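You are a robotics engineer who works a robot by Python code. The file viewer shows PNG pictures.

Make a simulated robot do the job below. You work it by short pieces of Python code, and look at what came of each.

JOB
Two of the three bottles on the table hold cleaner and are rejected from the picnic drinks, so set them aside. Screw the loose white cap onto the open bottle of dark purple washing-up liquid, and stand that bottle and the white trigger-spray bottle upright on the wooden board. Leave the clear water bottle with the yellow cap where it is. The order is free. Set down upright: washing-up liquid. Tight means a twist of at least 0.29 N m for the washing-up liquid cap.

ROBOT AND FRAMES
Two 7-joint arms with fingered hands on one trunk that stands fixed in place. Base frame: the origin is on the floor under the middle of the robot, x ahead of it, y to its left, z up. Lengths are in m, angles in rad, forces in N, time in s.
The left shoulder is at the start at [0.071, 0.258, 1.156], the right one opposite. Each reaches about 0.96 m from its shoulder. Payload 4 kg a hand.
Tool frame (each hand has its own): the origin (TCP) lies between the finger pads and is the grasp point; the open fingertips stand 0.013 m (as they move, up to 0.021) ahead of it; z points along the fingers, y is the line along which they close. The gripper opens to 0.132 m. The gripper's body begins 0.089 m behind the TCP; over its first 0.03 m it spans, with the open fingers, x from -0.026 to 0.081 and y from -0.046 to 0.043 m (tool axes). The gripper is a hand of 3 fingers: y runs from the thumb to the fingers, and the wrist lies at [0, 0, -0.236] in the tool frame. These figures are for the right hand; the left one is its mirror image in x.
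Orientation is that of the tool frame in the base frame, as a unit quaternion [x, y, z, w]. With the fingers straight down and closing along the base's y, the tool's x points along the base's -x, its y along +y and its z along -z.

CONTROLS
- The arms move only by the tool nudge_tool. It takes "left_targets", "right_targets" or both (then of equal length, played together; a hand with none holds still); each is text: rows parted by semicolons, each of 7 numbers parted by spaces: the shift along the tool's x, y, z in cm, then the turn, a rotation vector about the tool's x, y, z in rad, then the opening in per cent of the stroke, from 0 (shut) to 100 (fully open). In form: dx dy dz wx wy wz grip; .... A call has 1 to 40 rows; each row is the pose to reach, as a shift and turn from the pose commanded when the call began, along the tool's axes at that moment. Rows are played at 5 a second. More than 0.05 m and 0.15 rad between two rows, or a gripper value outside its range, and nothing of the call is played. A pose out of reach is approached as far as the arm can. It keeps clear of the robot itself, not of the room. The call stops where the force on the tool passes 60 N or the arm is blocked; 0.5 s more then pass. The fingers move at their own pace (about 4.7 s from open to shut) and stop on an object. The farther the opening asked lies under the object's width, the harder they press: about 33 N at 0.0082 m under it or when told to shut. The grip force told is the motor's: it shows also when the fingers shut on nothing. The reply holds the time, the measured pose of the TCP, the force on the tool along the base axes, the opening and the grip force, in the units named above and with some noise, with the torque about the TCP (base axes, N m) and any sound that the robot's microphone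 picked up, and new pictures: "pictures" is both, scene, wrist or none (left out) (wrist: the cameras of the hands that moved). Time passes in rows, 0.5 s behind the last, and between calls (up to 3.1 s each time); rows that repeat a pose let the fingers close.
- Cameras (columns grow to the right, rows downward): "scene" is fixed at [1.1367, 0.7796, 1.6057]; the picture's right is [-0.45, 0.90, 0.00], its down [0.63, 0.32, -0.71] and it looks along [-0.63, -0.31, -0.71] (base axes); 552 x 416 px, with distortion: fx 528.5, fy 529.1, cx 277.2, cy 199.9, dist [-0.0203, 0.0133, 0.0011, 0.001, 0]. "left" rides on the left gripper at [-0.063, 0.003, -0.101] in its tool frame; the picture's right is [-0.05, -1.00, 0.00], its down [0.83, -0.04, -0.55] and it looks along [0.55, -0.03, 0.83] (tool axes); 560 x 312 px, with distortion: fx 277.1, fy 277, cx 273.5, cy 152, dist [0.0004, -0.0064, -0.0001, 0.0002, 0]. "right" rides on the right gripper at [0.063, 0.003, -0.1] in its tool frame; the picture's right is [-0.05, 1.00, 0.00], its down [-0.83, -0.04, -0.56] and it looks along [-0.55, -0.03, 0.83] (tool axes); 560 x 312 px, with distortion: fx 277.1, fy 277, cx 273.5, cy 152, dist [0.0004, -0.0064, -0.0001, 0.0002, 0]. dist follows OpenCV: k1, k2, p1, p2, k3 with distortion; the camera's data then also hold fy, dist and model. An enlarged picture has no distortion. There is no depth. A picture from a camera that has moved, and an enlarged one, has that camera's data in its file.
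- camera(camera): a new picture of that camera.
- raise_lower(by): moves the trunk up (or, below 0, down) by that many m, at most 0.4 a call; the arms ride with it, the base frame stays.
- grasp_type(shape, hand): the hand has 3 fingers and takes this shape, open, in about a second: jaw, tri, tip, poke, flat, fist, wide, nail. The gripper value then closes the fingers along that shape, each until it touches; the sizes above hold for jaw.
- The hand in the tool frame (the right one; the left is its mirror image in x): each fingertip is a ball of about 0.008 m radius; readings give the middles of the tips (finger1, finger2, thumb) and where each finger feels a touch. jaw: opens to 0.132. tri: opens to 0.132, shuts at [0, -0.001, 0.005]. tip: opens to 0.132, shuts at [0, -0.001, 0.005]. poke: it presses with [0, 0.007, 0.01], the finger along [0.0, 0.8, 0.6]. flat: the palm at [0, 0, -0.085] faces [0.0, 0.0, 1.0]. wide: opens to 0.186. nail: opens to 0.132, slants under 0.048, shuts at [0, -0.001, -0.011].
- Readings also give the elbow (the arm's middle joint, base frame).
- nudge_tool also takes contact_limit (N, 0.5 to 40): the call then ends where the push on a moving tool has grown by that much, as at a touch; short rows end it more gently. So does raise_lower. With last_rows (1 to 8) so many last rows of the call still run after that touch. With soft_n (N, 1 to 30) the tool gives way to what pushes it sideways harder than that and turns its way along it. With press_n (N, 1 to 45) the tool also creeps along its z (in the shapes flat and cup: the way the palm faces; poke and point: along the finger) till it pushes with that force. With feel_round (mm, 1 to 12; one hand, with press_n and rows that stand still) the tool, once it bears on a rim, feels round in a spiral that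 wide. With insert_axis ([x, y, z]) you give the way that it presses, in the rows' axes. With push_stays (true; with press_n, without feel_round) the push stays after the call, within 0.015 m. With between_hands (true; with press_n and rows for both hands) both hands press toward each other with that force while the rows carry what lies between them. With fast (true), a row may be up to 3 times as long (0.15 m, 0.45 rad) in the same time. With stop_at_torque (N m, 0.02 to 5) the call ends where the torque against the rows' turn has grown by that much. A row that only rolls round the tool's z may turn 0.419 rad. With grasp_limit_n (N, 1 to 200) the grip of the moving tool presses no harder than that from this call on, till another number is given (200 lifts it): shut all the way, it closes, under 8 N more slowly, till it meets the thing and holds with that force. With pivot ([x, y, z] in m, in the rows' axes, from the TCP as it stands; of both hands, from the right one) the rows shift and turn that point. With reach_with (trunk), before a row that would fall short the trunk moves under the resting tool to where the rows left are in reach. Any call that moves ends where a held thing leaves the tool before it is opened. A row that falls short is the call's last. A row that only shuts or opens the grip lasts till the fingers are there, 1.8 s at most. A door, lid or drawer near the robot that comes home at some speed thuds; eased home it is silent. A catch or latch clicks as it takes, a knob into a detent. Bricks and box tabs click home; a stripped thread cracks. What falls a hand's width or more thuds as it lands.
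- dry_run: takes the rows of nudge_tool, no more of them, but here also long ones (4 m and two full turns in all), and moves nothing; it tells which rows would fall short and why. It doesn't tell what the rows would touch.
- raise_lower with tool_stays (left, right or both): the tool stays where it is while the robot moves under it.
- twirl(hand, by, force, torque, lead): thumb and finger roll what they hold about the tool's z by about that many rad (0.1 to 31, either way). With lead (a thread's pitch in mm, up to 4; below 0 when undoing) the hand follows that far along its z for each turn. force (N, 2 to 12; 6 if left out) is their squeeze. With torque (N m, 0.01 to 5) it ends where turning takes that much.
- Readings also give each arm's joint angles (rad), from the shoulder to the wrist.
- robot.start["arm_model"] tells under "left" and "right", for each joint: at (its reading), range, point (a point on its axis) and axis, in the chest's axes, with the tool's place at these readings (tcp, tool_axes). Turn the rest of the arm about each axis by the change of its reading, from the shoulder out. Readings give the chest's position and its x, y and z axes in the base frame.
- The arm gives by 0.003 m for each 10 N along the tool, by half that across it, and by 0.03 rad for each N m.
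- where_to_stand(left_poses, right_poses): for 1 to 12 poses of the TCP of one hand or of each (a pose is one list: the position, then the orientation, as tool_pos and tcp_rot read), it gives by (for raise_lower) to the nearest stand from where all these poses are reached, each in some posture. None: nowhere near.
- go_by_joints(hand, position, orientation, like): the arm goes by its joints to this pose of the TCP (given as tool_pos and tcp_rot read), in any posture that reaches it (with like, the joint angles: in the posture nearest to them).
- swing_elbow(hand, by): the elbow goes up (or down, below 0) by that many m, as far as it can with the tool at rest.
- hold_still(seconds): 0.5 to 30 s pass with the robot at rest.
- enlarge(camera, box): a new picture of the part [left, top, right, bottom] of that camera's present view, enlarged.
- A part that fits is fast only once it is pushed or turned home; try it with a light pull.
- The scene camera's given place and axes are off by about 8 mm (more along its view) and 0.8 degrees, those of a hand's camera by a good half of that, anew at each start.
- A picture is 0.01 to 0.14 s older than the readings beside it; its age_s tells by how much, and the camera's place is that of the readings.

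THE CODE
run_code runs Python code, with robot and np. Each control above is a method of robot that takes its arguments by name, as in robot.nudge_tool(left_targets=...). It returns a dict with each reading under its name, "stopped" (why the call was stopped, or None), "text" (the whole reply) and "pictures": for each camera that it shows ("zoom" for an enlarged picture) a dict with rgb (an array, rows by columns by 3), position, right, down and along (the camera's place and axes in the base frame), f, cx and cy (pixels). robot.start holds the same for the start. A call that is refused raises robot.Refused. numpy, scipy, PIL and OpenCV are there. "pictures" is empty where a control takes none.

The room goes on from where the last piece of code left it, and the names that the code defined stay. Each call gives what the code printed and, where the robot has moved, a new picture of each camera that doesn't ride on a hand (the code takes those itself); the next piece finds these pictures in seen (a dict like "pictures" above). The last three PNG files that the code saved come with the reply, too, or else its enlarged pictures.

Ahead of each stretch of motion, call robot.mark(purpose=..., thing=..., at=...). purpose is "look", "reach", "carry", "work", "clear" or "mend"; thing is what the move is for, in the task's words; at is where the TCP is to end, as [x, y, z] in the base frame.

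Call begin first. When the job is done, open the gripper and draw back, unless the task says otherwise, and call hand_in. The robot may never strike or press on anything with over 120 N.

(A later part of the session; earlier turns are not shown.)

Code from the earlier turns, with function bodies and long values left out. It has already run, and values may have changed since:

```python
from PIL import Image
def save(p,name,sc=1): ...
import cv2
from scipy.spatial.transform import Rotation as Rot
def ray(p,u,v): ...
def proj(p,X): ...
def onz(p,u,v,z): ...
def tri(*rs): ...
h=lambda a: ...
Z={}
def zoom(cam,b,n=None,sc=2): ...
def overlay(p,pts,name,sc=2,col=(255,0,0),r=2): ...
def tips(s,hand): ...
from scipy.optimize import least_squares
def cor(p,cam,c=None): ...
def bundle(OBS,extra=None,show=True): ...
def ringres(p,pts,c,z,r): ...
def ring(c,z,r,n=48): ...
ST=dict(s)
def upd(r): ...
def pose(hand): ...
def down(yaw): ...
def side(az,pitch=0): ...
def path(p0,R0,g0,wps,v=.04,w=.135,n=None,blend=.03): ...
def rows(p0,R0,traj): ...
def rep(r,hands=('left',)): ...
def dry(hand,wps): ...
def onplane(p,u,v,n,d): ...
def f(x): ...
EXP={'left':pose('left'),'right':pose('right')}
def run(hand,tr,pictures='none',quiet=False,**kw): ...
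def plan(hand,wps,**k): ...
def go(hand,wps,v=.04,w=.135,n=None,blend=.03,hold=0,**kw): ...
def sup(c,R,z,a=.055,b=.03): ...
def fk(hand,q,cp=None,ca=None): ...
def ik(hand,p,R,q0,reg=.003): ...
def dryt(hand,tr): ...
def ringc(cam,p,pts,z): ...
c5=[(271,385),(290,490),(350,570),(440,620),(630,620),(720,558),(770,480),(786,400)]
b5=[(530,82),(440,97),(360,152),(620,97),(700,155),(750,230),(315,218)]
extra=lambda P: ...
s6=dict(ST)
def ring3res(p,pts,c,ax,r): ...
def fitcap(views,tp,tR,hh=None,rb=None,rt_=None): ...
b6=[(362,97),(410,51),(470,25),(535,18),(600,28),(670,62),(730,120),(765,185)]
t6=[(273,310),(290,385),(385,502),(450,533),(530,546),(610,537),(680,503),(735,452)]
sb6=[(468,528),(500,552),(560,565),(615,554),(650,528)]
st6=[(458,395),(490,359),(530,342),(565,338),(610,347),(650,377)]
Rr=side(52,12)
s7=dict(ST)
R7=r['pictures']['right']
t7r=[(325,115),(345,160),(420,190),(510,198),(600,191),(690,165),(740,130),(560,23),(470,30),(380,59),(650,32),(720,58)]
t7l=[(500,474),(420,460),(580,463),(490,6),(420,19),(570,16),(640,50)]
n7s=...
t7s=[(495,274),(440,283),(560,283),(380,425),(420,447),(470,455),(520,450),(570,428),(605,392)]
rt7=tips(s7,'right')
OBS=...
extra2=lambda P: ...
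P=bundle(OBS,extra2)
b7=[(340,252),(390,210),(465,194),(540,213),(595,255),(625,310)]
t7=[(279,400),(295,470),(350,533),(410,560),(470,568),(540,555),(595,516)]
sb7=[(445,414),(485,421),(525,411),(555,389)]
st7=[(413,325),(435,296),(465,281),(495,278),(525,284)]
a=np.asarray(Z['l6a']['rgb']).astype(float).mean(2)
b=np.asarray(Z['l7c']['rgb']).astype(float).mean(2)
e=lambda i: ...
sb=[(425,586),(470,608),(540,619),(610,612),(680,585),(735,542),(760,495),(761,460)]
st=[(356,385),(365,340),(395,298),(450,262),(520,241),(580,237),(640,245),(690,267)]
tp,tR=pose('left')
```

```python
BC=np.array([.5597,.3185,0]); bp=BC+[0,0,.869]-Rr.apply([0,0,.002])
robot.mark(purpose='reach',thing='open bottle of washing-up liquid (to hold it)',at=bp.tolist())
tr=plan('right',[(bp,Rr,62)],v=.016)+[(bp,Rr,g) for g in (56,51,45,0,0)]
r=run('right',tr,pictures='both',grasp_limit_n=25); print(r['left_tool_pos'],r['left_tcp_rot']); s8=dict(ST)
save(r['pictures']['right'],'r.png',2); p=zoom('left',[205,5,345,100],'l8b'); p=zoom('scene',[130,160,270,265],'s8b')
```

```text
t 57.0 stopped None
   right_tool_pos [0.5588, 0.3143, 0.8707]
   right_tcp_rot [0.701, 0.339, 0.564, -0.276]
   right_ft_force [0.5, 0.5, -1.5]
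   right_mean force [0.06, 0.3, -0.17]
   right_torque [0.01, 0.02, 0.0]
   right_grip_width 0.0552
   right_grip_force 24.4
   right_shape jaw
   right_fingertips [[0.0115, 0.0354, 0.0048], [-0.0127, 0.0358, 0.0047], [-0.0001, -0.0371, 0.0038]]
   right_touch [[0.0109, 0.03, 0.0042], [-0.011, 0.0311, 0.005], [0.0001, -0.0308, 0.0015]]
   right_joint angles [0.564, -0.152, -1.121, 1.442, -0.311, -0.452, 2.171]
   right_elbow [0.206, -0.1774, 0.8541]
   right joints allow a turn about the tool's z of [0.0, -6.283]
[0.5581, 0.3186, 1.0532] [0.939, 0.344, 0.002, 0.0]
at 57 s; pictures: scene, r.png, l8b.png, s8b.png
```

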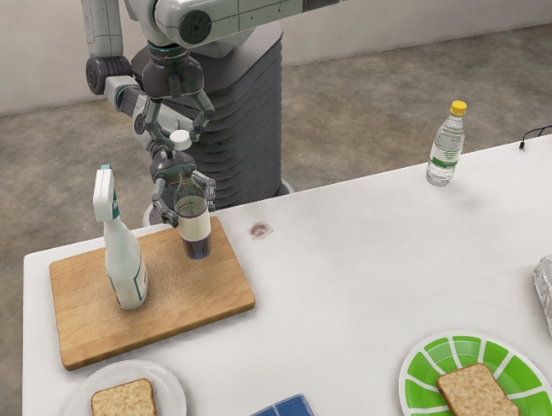

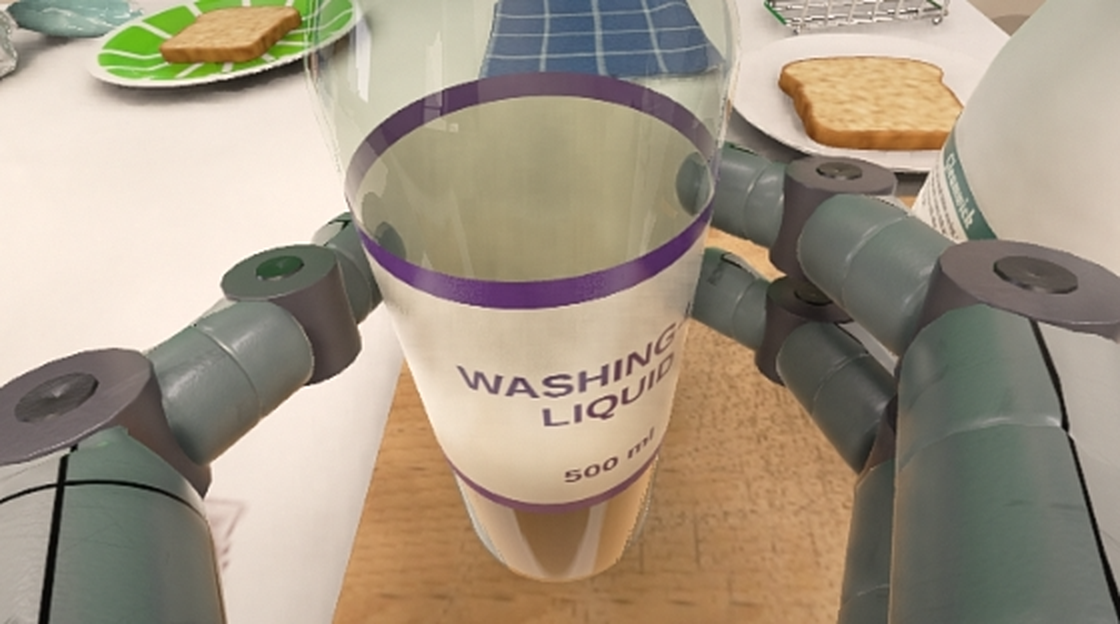

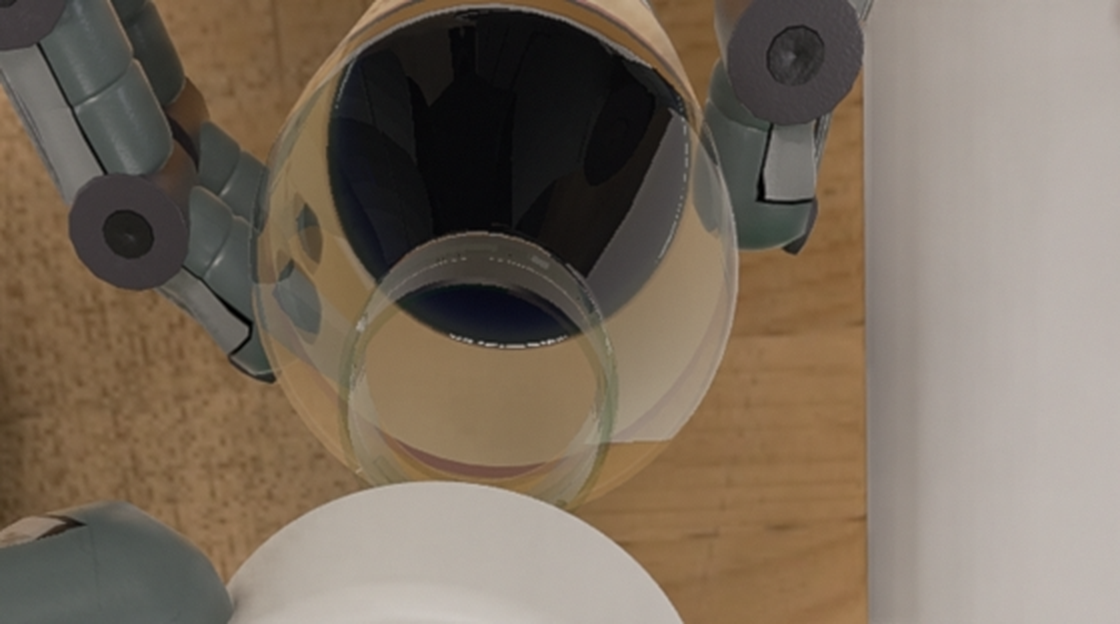

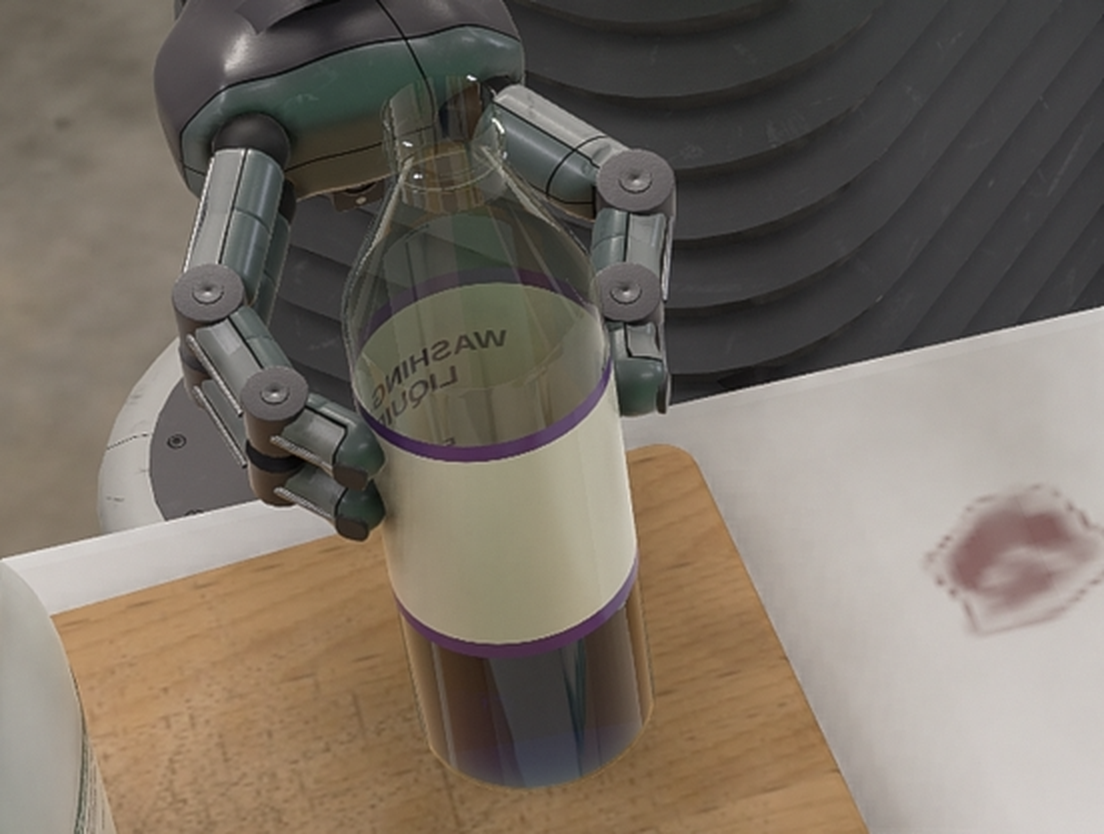

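```python
d1=onz(cor(Z['l8b'],'left'),h(540),h(261),.955)-onz(cor(Z['l7b'],'left'),h(554),h(286),.955)
d2=onz(cor(Z['s8b'],'scene'),h(472),h(78),.9712)-onz(cor(Z['s5b'],'scene'),h(483),h(87),.9708)
print(d1,d2)
NK=P['neck2']+(d1*1.08+d2)/2; print(NK)
CO=np.array([-.0007,.0032,.0145])
EXP['left']=pose('left'); Rk=down(220.2)
T=NK+[0,0,.008]-Rk.apply(CO); print(T)
robot.mark(purpose='carry',thing='loose white cap',at=(T-[0,0,.012]).tolist())
r=go('left',[(T,Rk,0)],v=.014,pictures='both'); s9=dict(ST)
p=zoom('left',[170,40,350,185],'l9'); p=zoom('scene',[150,148,222,202],'s9')
```

```text
[-0.0009 -0.0031  0.    ] [-0.0011 -0.0037  0.0004]
[0.5587 0.3149 0.971 ]
[0.5571 0.3178 0.9935]
t 58.8 stopped None
   left_tool_pos [0.557, 0.3186, 0.9939]
   left_tcp_rot [0.939, 0.344, 0.002, 0.0]
   left_ft_force [0.5, -0.3, -0.6]
   left_torque [0.0, 0.03, 0.01]
   left_grip_width 0.0301
   left_grip_force 29.8
   left_shape jaw
   left_fingertips [[-0.0116, 0.022, 0.0041], [0.0122, 0.0217, 0.0036], [0.0, -0.0201, 0.002]]
   left_touch [[-0.0093, 0.0178, 0.0045], [0.0095, 0.0161, 0.0041], [-0.0002, -0.014, 0.0025]]
   left_joint angles [-0.764, 2.135, 0.953, 1.648, -1.264, 1.473, 2.8]
   left_elbow [0.2472, 0.5284, 1.2589]
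   left joints allow a turn about the tool's z of [5.76, -0.175]
at 59 s; pictures: scene, l9.png, s9.png
```

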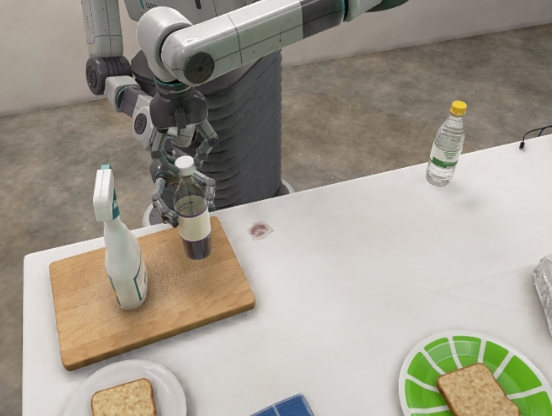

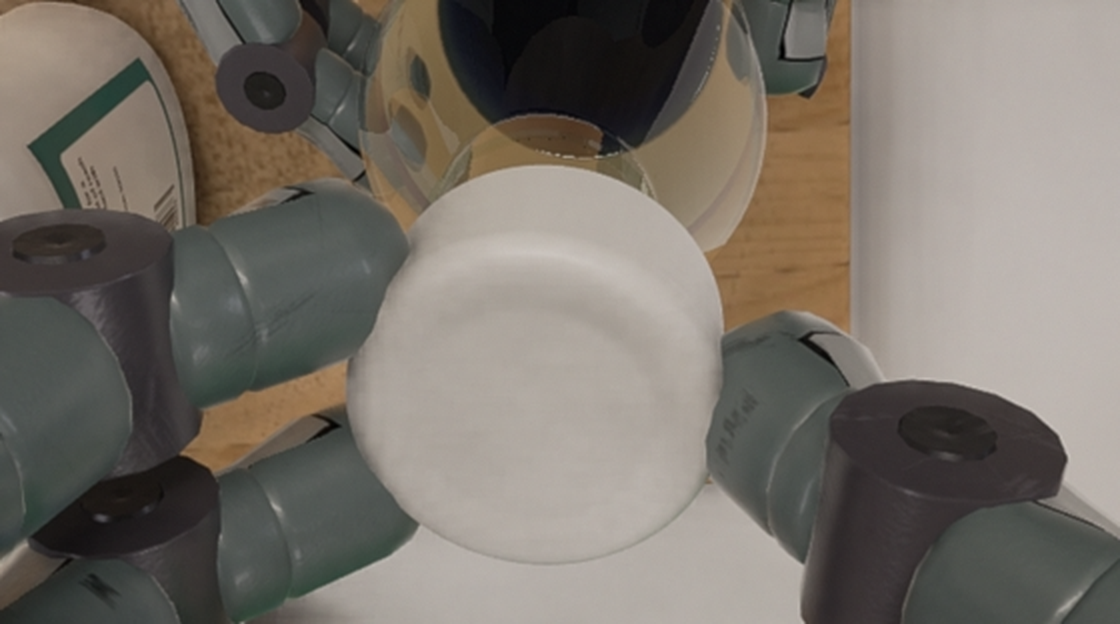

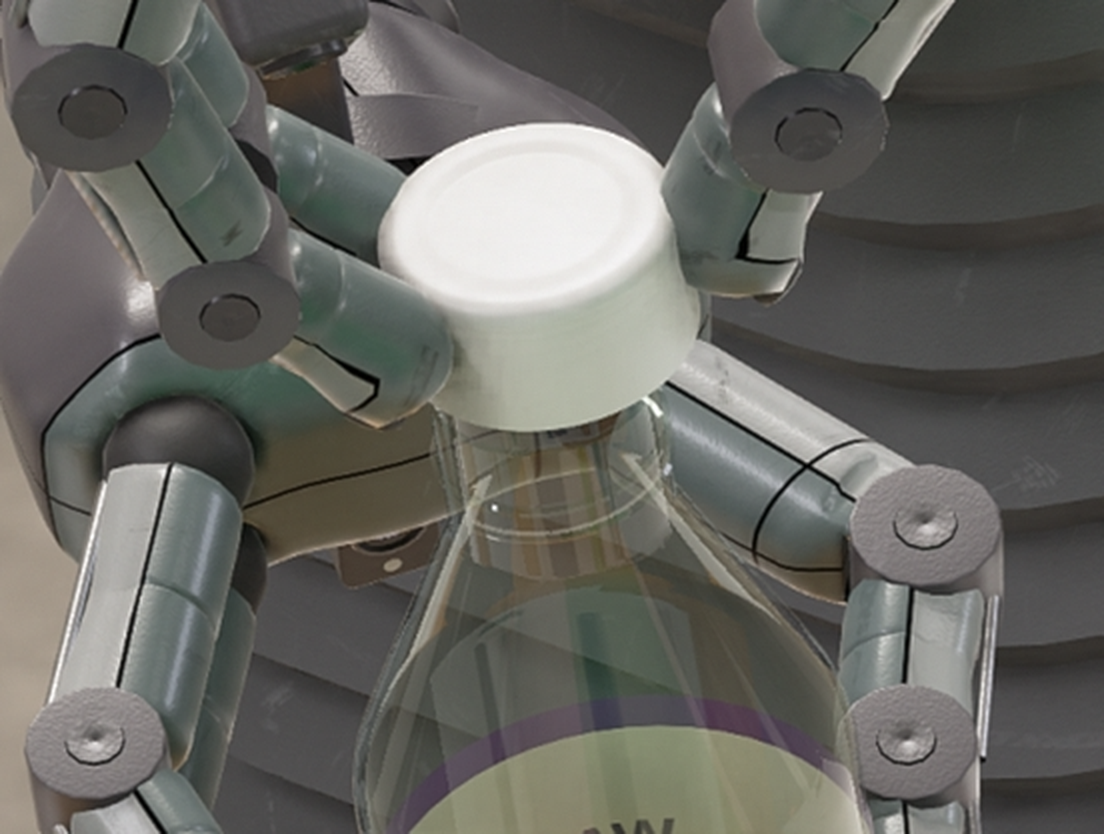

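```python
tp,tR=pose('left')
qs=cor(Z['s9'],'scene'); ql=cor(Z['l9'],'left')
def rfit(q,pts,z,r=None):
    c0=np.mean([onz(q,h(u),h(v),z) for u,v in pts],0)
    o=least_squares(lambda x:ringres(q,pts,x[:2],z,x[2])+([10*(x[2]-r)] if r else []),[NK[0],NK[1],.015]); return o.x
zb=tp[2]-.0145
print('cap scene',rfit(qs,[(435,406),(475,425),(520,431),(580,425),(640,401),(680,365),(699,325)],zb,.0177),rfit(qs,[(378,240),(395,197),(440,156),(500,130),(555,123),(610,132),(650,155)],zb+.0167,.0174))
print('cap left',rfit(ql,[(415,220),(460,185),(510,168),(550,165),(600,173),(660,203),(700,250),(721,310)],zb,.0177),rfit(ql,[(347,390),(360,450),(420,522),(480,554),(550,564),(620,552),(690,505)],zb+.0167,.0174))
d=onz(qs,h(494),h(508),.9555)-onz(cor(Z['s7b'],'scene'),h(478),h(389),.955)
print('neck scene',rfit(cor(Z['s7b'],'scene'),n7s,.9708)[:2]+d[:2],d)
for z in (.951,.953,.955):
  print(z,'neck left',rfit(ql,[(440,185),(470,142),(510,119),(550,114),(600,126),(635,160),(655,197)],z,.014),rfit(cor(Z['l8b'],'left'),[(345,350),(375,290),(420,247),(481,231),(540,246),(585,285),(612,350)],z,.014),rfit(cor(Z['l7b'],'left'),[(361,380),(390,313),(435,272),(495,257),(555,271),(600,308),(628,375)],z,.014))
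print(tp+tR.apply(CO),NK)
```

```text
cap scene [0.5566 0.3145 0.0177] [0.5564 0.3148 0.0174]
cap left [0.5566 0.3144 0.0177] [0.5575 0.3146 0.0174]
neck scene [0.557  0.3126] [-0.0027 -0.0057  0.0005]
0.951 neck left [0.5578 0.3132 0.014 ] [0.5589 0.3152 0.014 ] [0.5597 0.3185 0.014 ]
0.953 neck left [0.5573 0.3129 0.014 ] [0.5586 0.315  0.014 ] [0.5593 0.3182 0.014 ]
0.955 neck left [0.5568 0.3126 0.014 ] [0.5583 0.3148 0.014 ] [0.559 0.318 0.014]
[0.5586 0.3157 0.9794] [0.5587 0.3149 0.971 ]
at 59 s; pictures: none, as the robot has not moved
```

```python
for k in ST:
    if k.startswith('right'): print(k,ST[k])
p=zoom('scene',[130,160,270,265],'s9b')
def edges(names,out):
    ims=[e(np.asarray(Z[n]['rgb']).astype(float).mean(2)) for n in names]
    im=Image.fromarray(np.dstack(ims).astype(np.uint8)); im.resize((im.width*2,im.height*2),Image.LANCZOS).save(out)
edges(['s5b','s8b','s9b'],'t.png')
save(robot.camera(camera='right')['pictures']['right'],'r.png',2)
```

```text
right_tool_pos [0.5586, 0.3144, 0.8711]
right_tcp_rot [0.7, 0.338, 0.565, -0.276]
right_ft_force [-0.2, -0.4, -1.1]
right_torque [-0.02, 0.03, 0.04]
right_grip_width 0.0548
right_grip_force 25.2
right_shape jaw
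right_fingertips [[0.0115, 0.0354, 0.0048], [-0.0127, 0.0358, 0.0047], [-0.0001, -0.0371, 0.0038]]
right_joint angles [0.564, -0.152, -1.121, 1.443, -0.311, -0.452, 2.171]
right_elbow [0.2066, -0.1773, 0.8525]
right_mean force [0.06, 0.3, -0.17]
right joints allow a turn about the tool's z of [0.0, -6.283]
right_touch [[0.0114, 0.0295, 0.004], [-0.0116, 0.0305, 0.0061], [0.0007, -0.0316, 0.0018]]
at 59 s; pictures: s9b.png, t.png, r.png
```

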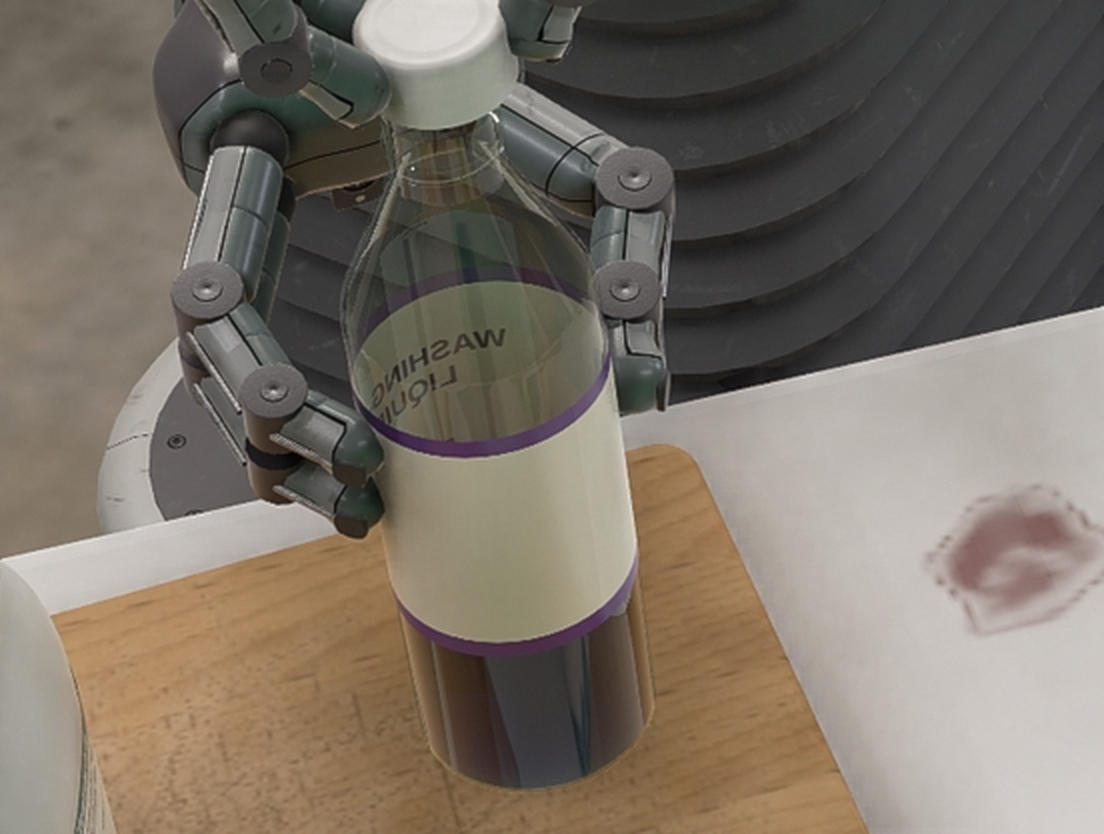

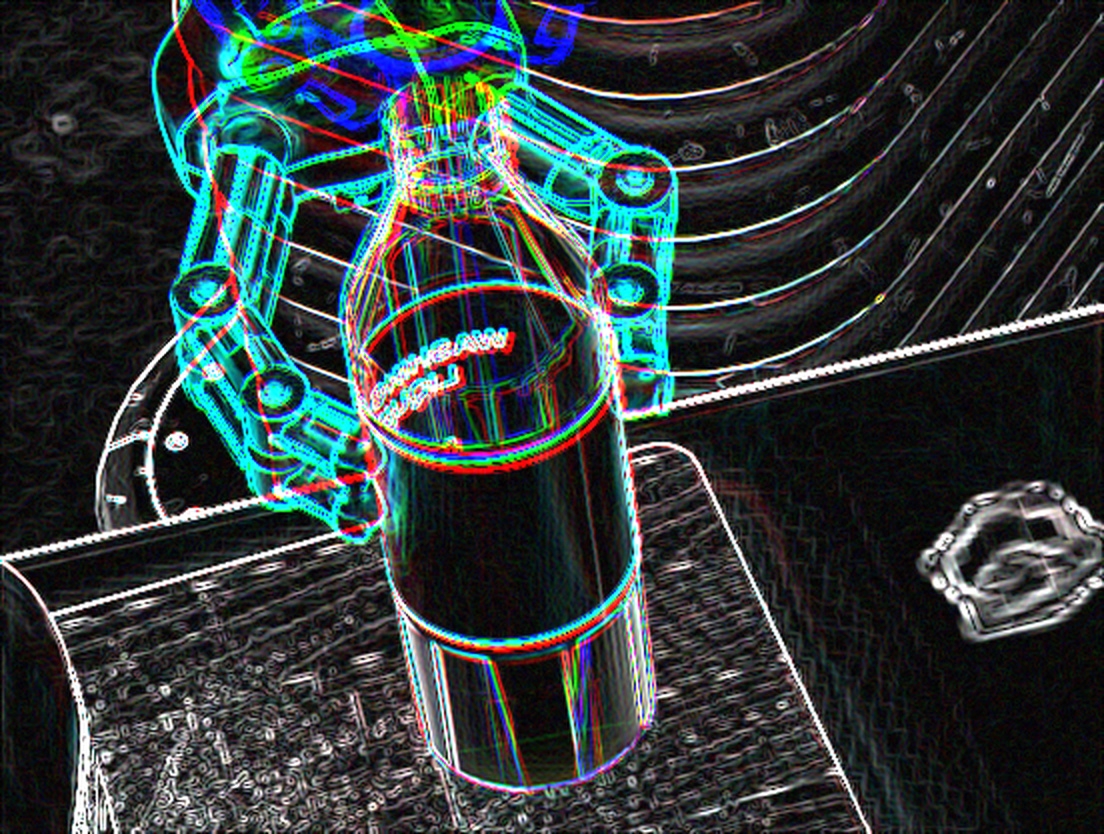

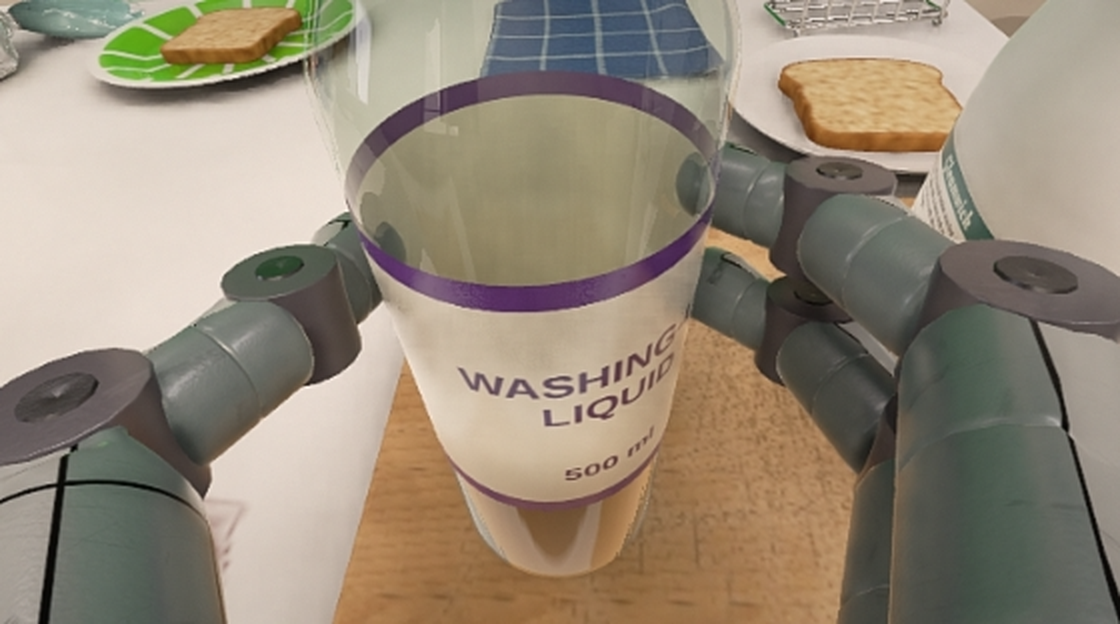

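```python
robot.mark(purpose='work',thing='open bottle of washing-up liquid (hold it flat on the board)',at=(pose('right')[0]+[.0013,.0027,-.002]).tolist())
def drows(hand,ds,g):
    R_=pose(hand)[1]; return '; '.join(' '.join('%.4f'%x for x in np.r_[R_.inv().apply(d)*100,0,0,0,g]) for d in ds)
dr=np.array([.0013,.0027,-.002]); dl=np.array([.0027,.0034,-.002])
r=upd(robot.nudge_tool(right_targets=drows('right',[dr*.5,dr,dr],0),left_targets=drows('left',[dl*.5,dl,dl],0),pictures='none')); rep(r,('left','right'))
p=zoom('scene',[130,160,270,265],'s10b'); edges(['s5b','s10b','s10b'],'t.png')
p=zoom('left',[170,40,350,185],'l10'); p=zoom('scene',[150,148,222,202],'s10')
```

```text
t 59.4 stopped None
   left_tool_pos [0.5581, 0.3207, 0.9923]
   left_tcp_rot [0.939, 0.344, 0.001, 0.001]
   left_ft_force [0.1, -1.4, -0.5]
   left_torque [0.0, 0.03, 0.01]
   left_grip_width 0.0301
   left_grip_force 30.1
   left_shape jaw
   left_fingertips [[-0.0116, 0.022, 0.0041], [0.0122, 0.0217, 0.0036], [0.0, -0.0201, 0.002]]
   left_touch [[-0.0094, 0.0188, 0.0041], [0.01, 0.0169, 0.0044], [0.0003, -0.0142, 0.0018]]
   left_joint angles [-0.768, 2.133, 0.949, 1.639, -1.265, 1.47, 2.789]
   left_elbow [0.2472, 0.5284, 1.2589]
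   right_tool_pos [0.5584, 0.3182, 0.8706]
   right_tcp_rot [0.7, 0.338, 0.565, -0.277]
   right_ft_force [0.7, -0.6, 0.7]
   right_torque [-0.02, 0.01, 0.0]
   right_grip_width 0.0548
   right_grip_force 25.1
   right_shape jaw
   right_fingertips [[0.0115, 0.0354, 0.0048], [-0.0127, 0.0358, 0.0047], [-0.0001, -0.0371, 0.0038]]
   right_touch [[0.0112, 0.0301, 0.004], [-0.0106, 0.0307, 0.0044], [0.0013, -0.0306, 0.0017]]
   right_joint angles [0.565, -0.162, -1.117, 1.429, -0.316, -0.445, 2.169]
   right_elbow [0.207, -0.1748, 0.8519]
   left joints allow a turn about the tool's z of [5.76, -0.175]
   right joints allow a turn about the tool's z of [0.0, -6.283]
at 59 s; pictures: scene, t.png, l10.png, s10.png
```

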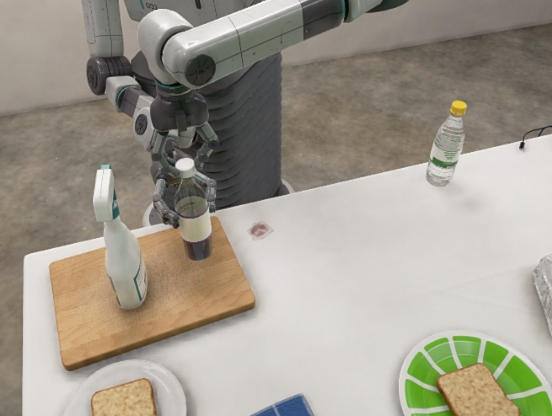

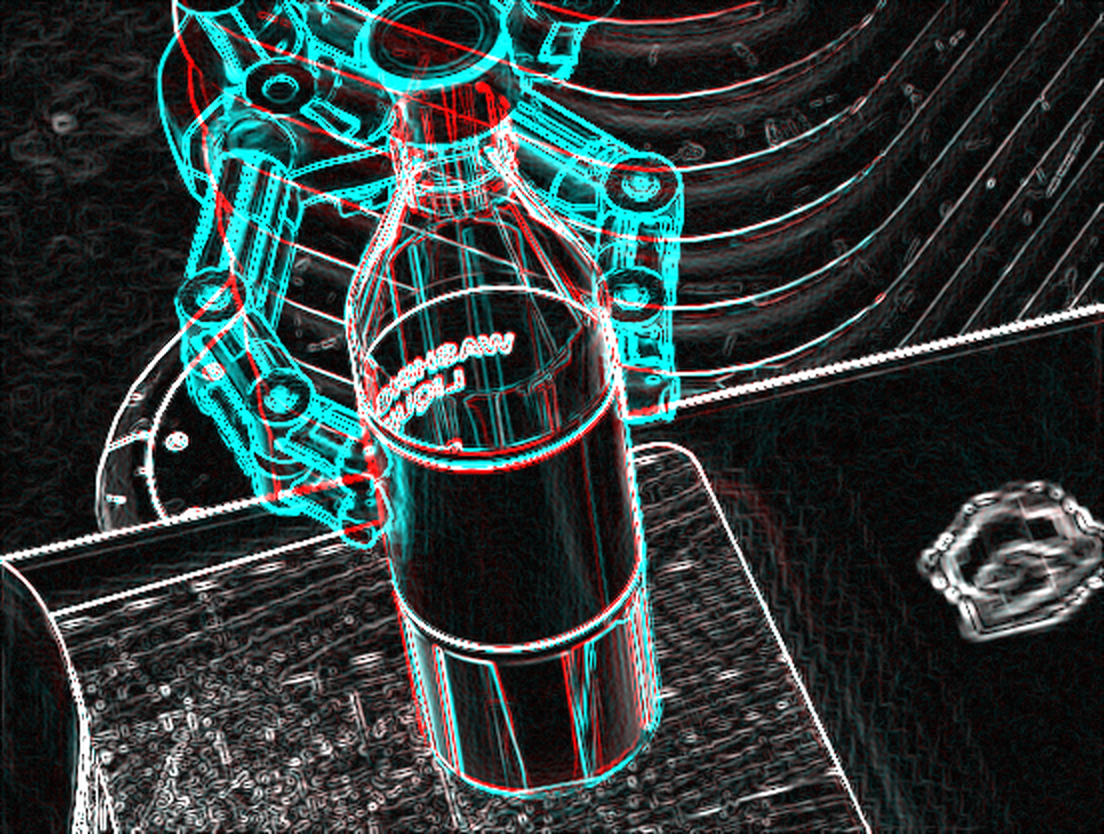

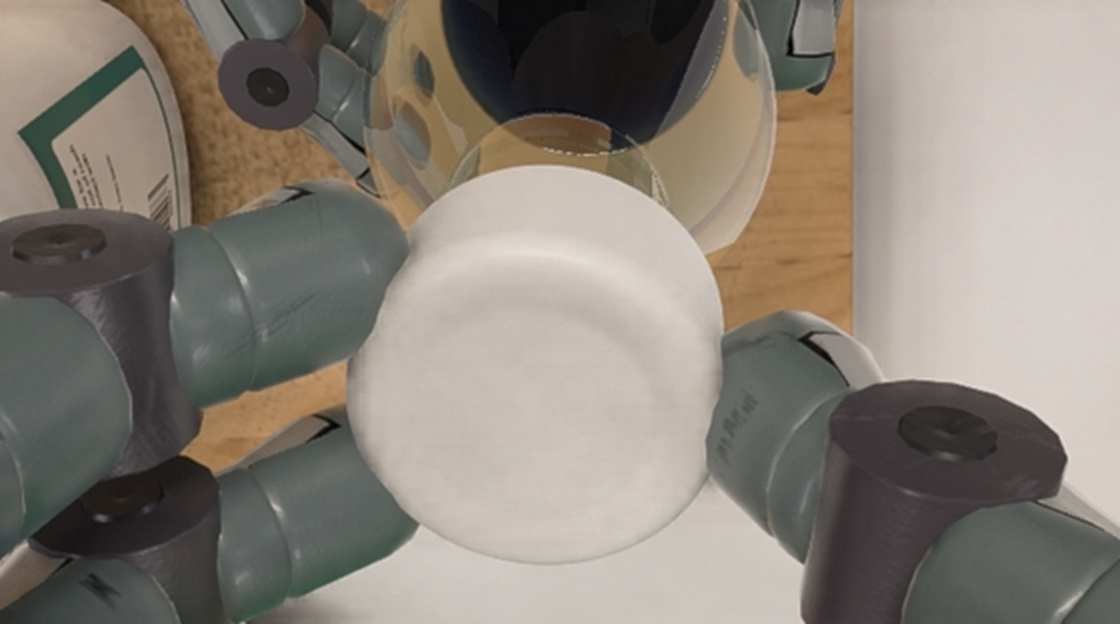

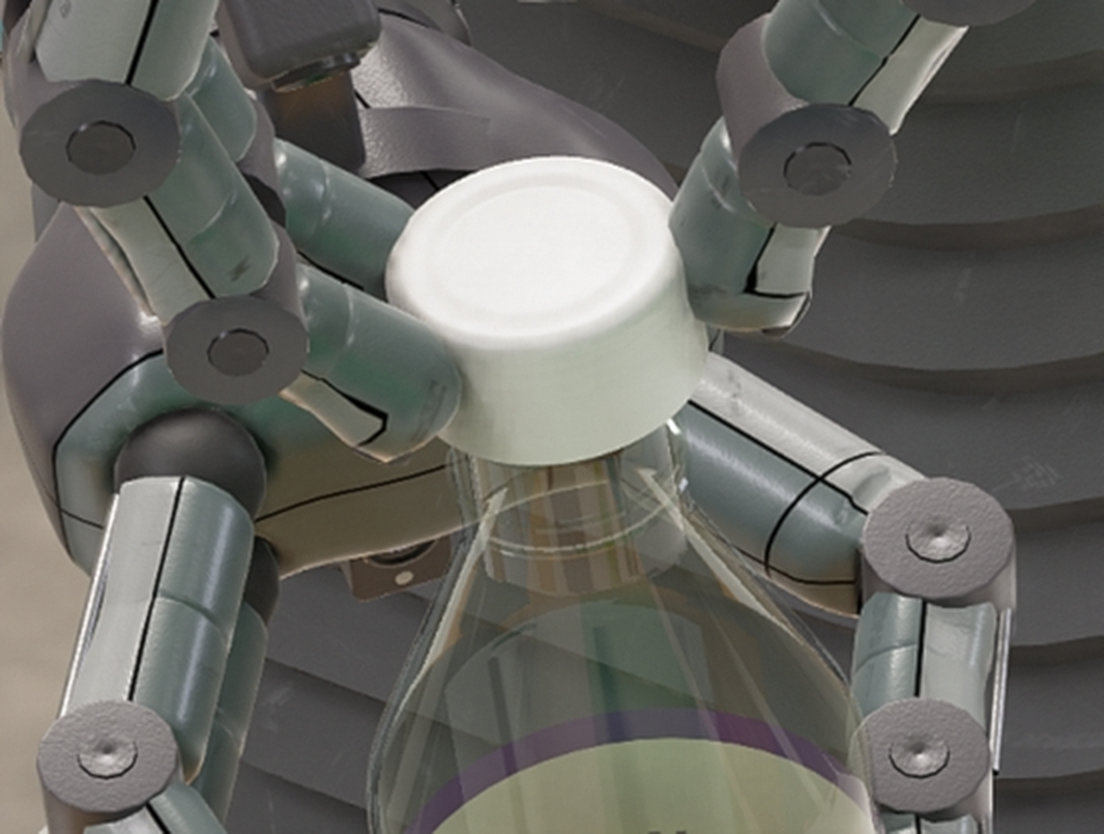

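```python
robot.mark(purpose='work',thing='white cap onto the washing-up liquid bottle',at=[.558,.3205,.978])
r=upd(robot.nudge_tool(left_targets='; '.join(['0 0 0 0 0 0 0']*8),press_n=5,pictures='none')); print(r['text'])
p=zoom('scene',[130,160,270,265],'s11b'); edges(['s10b','s11b','s11b'],'t.png')
p=zoom('left',[170,40,350,185],'l11'); p=zoom('scene',[150,148,222,202],'s11')
```

```text
time: 61.4
left_tool_pos: [0.558, 0.3204, 0.978]
left_tcp_rot: [0.939, 0.344, 0.002, 0.0]
left_ft_force: [-0.3, -0.4, -0.8]
left_mean force: [0.1, -0.05, 0.2]
left_torque: [-0.02, 0.02, 0.01]
left_grip_width: 0.0301
left_grip_force: 30.4
left_shape: jaw
left_fingertips: [[-0.0116, 0.022, 0.0041], [0.0122, 0.0217, 0.0036], [0.0, -0.0201, 0.002]]
left_touch: [[-0.009, 0.0182, 0.0039], [0.0094, 0.0171, 0.0042], [-0.0002, -0.0139, 0.0019]]
left_joint angles: [-0.784, 2.133, 0.932, 1.646, -1.276, 1.44, 2.793]
left_elbow: [0.2494, 0.5322, 1.2559]
right_tool_pos: [0.5583, 0.3181, 0.8704]
right_tcp_rot: [0.7, 0.339, 0.564, -0.277]
right_ft_force: [0.8, 0.2, 1.3]
right_mean force: [0.57, 0.75, 1.29]
right_torque: [-0.02, -0.01, -0.01]
right_grip_width: 0.0548
right_grip_force: 25.1
right_shape: jaw
right_fingertips: [[0.0115, 0.0354, 0.0048], [-0.0127, 0.0358, 0.0047], [-0.0001, -0.0371, 0.0038]]
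right_touch: [[0.0108, 0.0303, 0.004], [-0.0103, 0.031, 0.0043], [0.0002, -0.0308, 0.0019]]
right_joint angles: [0.565, -0.162, -1.117, 1.428, -0.314, -0.445, 2.169]
right_elbow: [0.2073, -0.1751, 0.8582]
left joints allow a turn about the tool's z of: [5.76, -0.175]
trunk travel left (down, up): [-0.193, 0.268]
chest position: [0.0365, 0.0034, 1.1625]
chest axes: [[0.9824, -0.0004, -0.187], [0.0, 1.0, -0.0023], [0.187, 0.0023, 0.9824]]
at 61 s; pictures: scene, t.png, l11.png, s11.png
```

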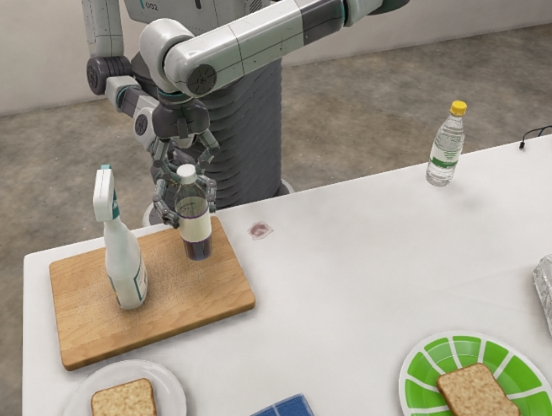

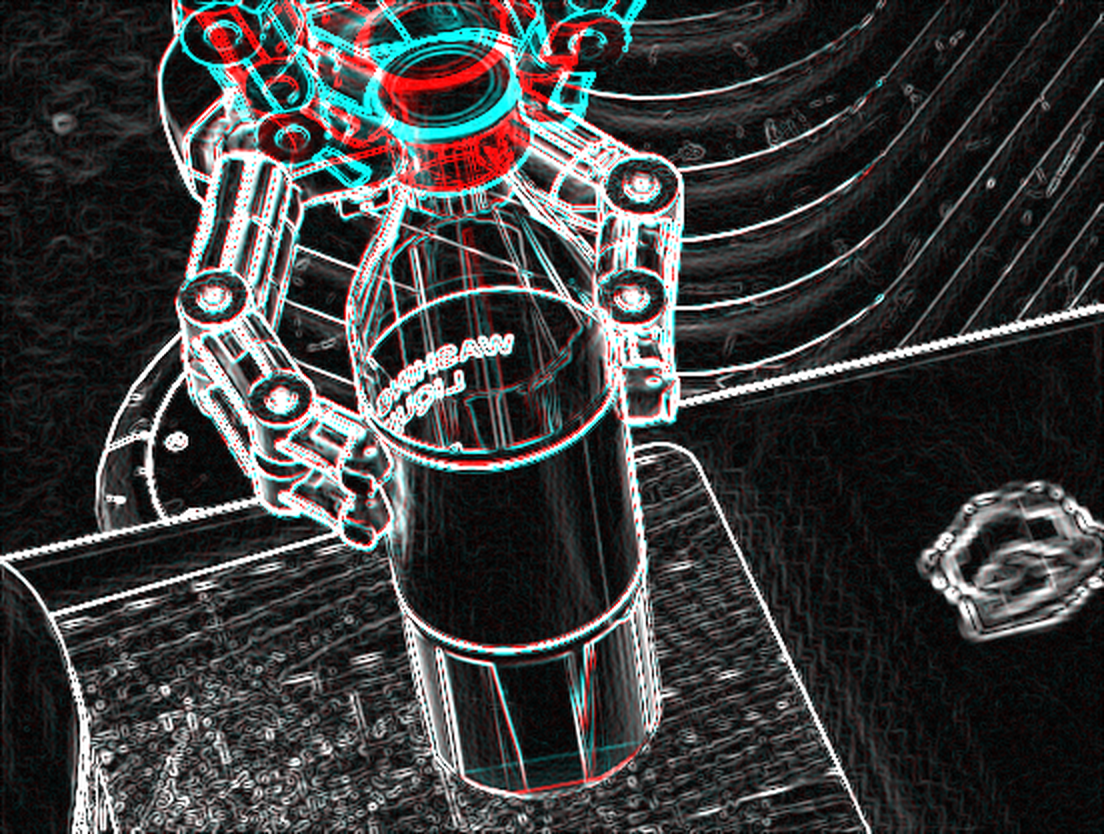

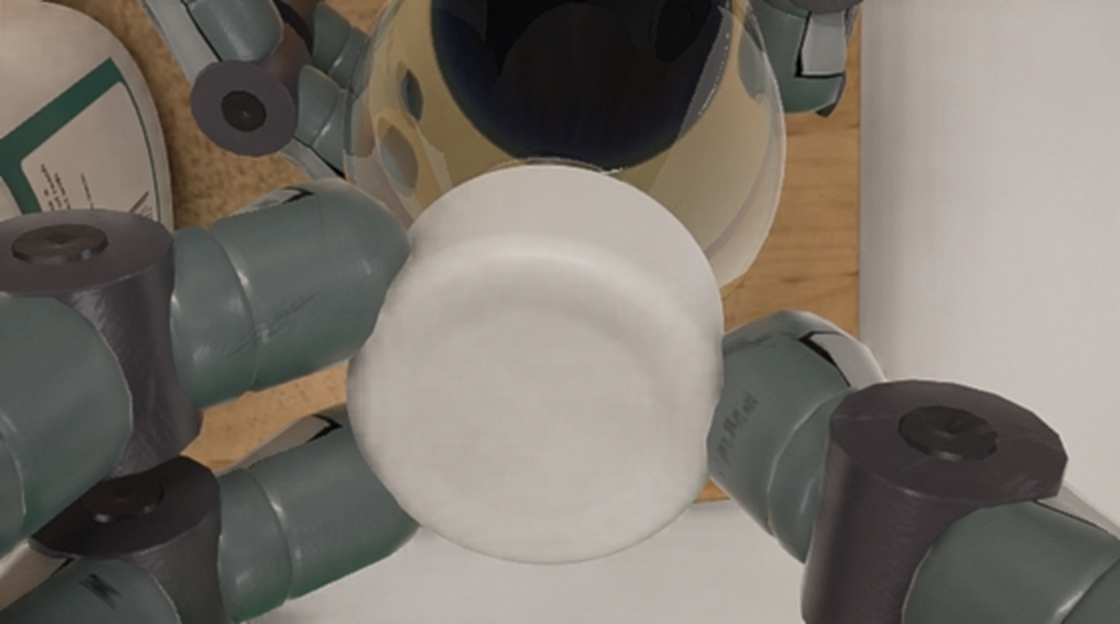

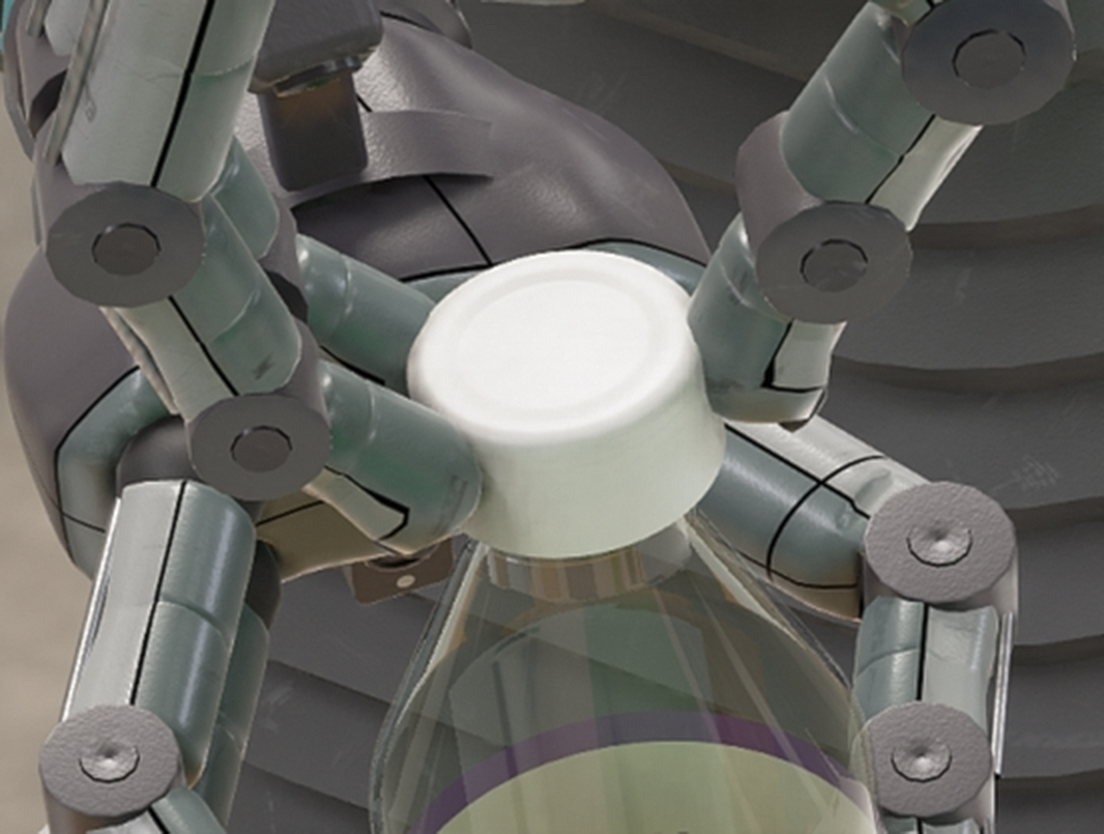

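```python
r=upd(robot.nudge_tool(left_targets='; '.join(['0 0 0 0 0 0 0']*6),press_n=5,push_stays=True,pictures='none'))
def brief(r):
    print('\n'.join(l for l in r['text'].split('\n') if not any(k in l for k in ('chest','trunk','elbow','shape','fingertips'))))
brief(r); p=zoom('scene',[130,150,270,265],'t')
```

```text
time: 62.8
left_tool_pos: [0.5591, 0.3211, 0.974]
left_tcp_rot: [0.939, 0.345, 0.003, 0.003]
left_ft_force: [-0.6, 0.4, 6.9]
left_mean force: [0.44, -0.35, 3.24]
left_still pressing with: 5
left_torque: [-0.06, -0.05, -0.01]
left_grip_width: 0.0301
left_grip_force: 29.7
left_touch: [[-0.0094, 0.0165, 0.0043], [0.0103, 0.0159, 0.004], [-0.0001, -0.0151, 0.0018]]
left_joint angles: [-0.787, 2.131, 0.929, 1.648, -1.278, 1.426, 2.791]
right_tool_pos: [0.558, 0.3179, 0.8701]
right_tcp_rot: [0.7, 0.338, 0.564, -0.276]
right_ft_force: [-0.5, -0.1, 0.2]
right_mean force: [-0.21, 0.52, 0.87]
right_torque: [-0.04, 0.01, 0.06]
right_grip_width: 0.0548
right_grip_force: 25.5
right_touch: [[0.011, 0.0293, 0.0038], [-0.0112, 0.03, 0.0052], [0.0, -0.0316, 0.0023]]
right_joint angles: [0.565, -0.162, -1.119, 1.428, -0.312, -0.445, 2.169]
left joints allow a turn about the tool's z of: [5.76, -0.175]
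at 63 s; pictures: scene, t.png
```

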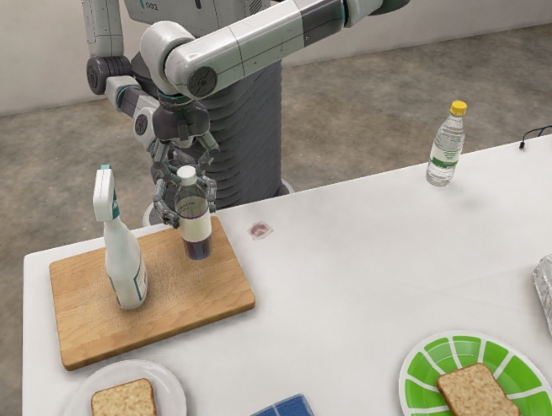

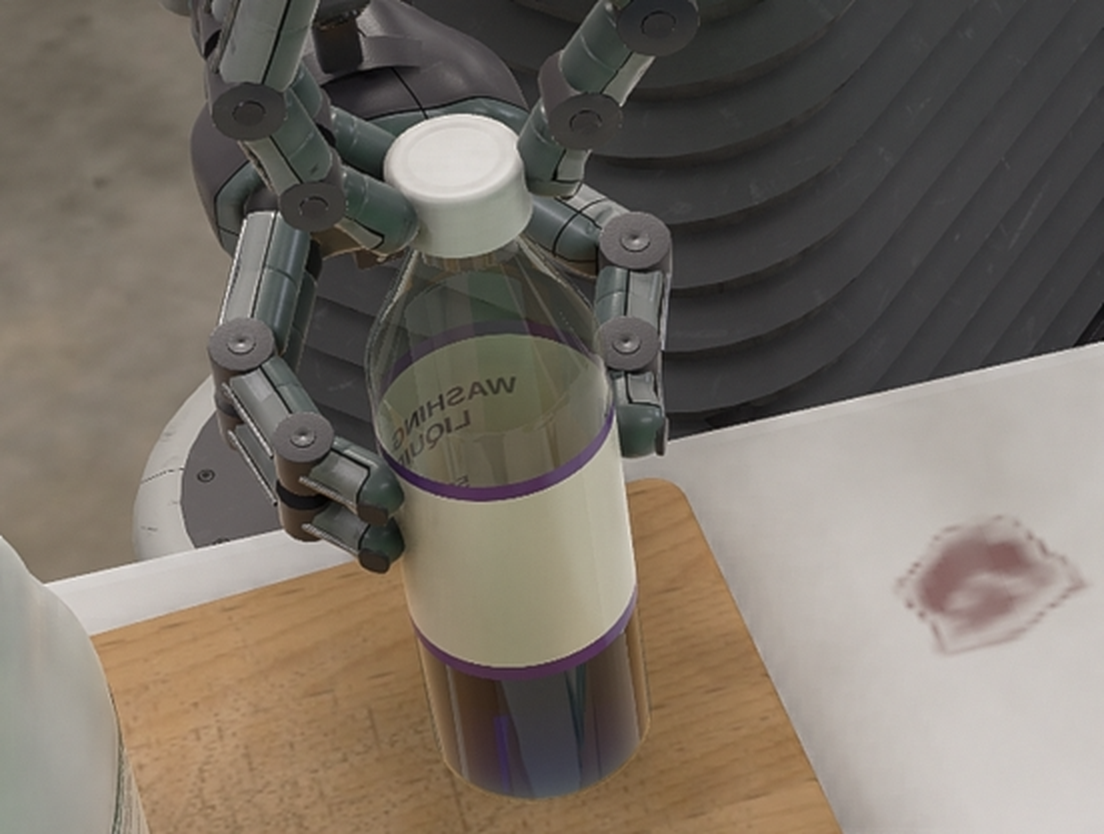

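```python
def yaw(r):
    R_=Rot.from_quat(r['left_tcp_rot'])*Rot.from_quat([0,1,0,0]).inv(); return R_.as_euler('ZYX',degrees=True)
def turnrows(an): return '; '.join('0 0 0 0 0 %.4f 0'%a for a in an)
robot.mark(purpose='work',thing='white cap: screw it onto the washing-up liquid bottle',at=[.558,.3205,.971])
try:
    an=np.cumsum([.08,.16]+[.24]*14+[.2]+[.145]*13)
    r=upd(robot.nudge_tool(left_targets=turnrows(an),press_n=5,stop_at_torque=.16,pivot=[0,.003,0],push_stays=True,pictures='none'))
except robot.Refused as ex:
    print('refused',ex)
else:
    brief(r); print(yaw(r),an[-1]); p=zoom('scene',[130,150,270,265],'t2')
```

```text
time: 69.4
left_tool_pos: [0.5584, 0.3216, 0.9719]
left_tcp_rot: [0.795, 0.606, 0.0, 0.004]
left_ft_force: [1.7, 1.3, 3.8]
left_still pressing with: 5
left_torque: [-0.02, -0.12, 0.03]
left_grip_width: 0.0302
left_grip_force: 30.4
left_touch: [[-0.009, 0.0169, 0.0041], [0.0098, 0.0167, 0.0042], [-0.0003, -0.0148, 0.0018]]
left_joint angles: [-0.819, 2.121, 0.963, 1.649, -1.292, 1.436, -2.887]
right_tool_pos: [0.5582, 0.3179, 0.8702]
right_tcp_rot: [0.7, 0.339, 0.564, -0.276]
right_ft_force: [-0.8, -1.7, 1.0]
right_torque: [-0.01, -0.01, 0.0]
right_grip_width: 0.0544
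right_grip_force: 24.7
right_touch: [[0.0115, 0.0286, 0.0043], [-0.0104, 0.0304, 0.0046], [0.0, -0.0313, 0.0021]]
right_joint angles: [0.564, -0.162, -1.117, 1.428, -0.316, -0.447, 2.169]
left joints allow a turn about the tool's z of: [0.0, -6.109]
[-105.3669   -0.278     0.3647] 5.684999999999997
at 69 s; pictures: scene, t2.png
```

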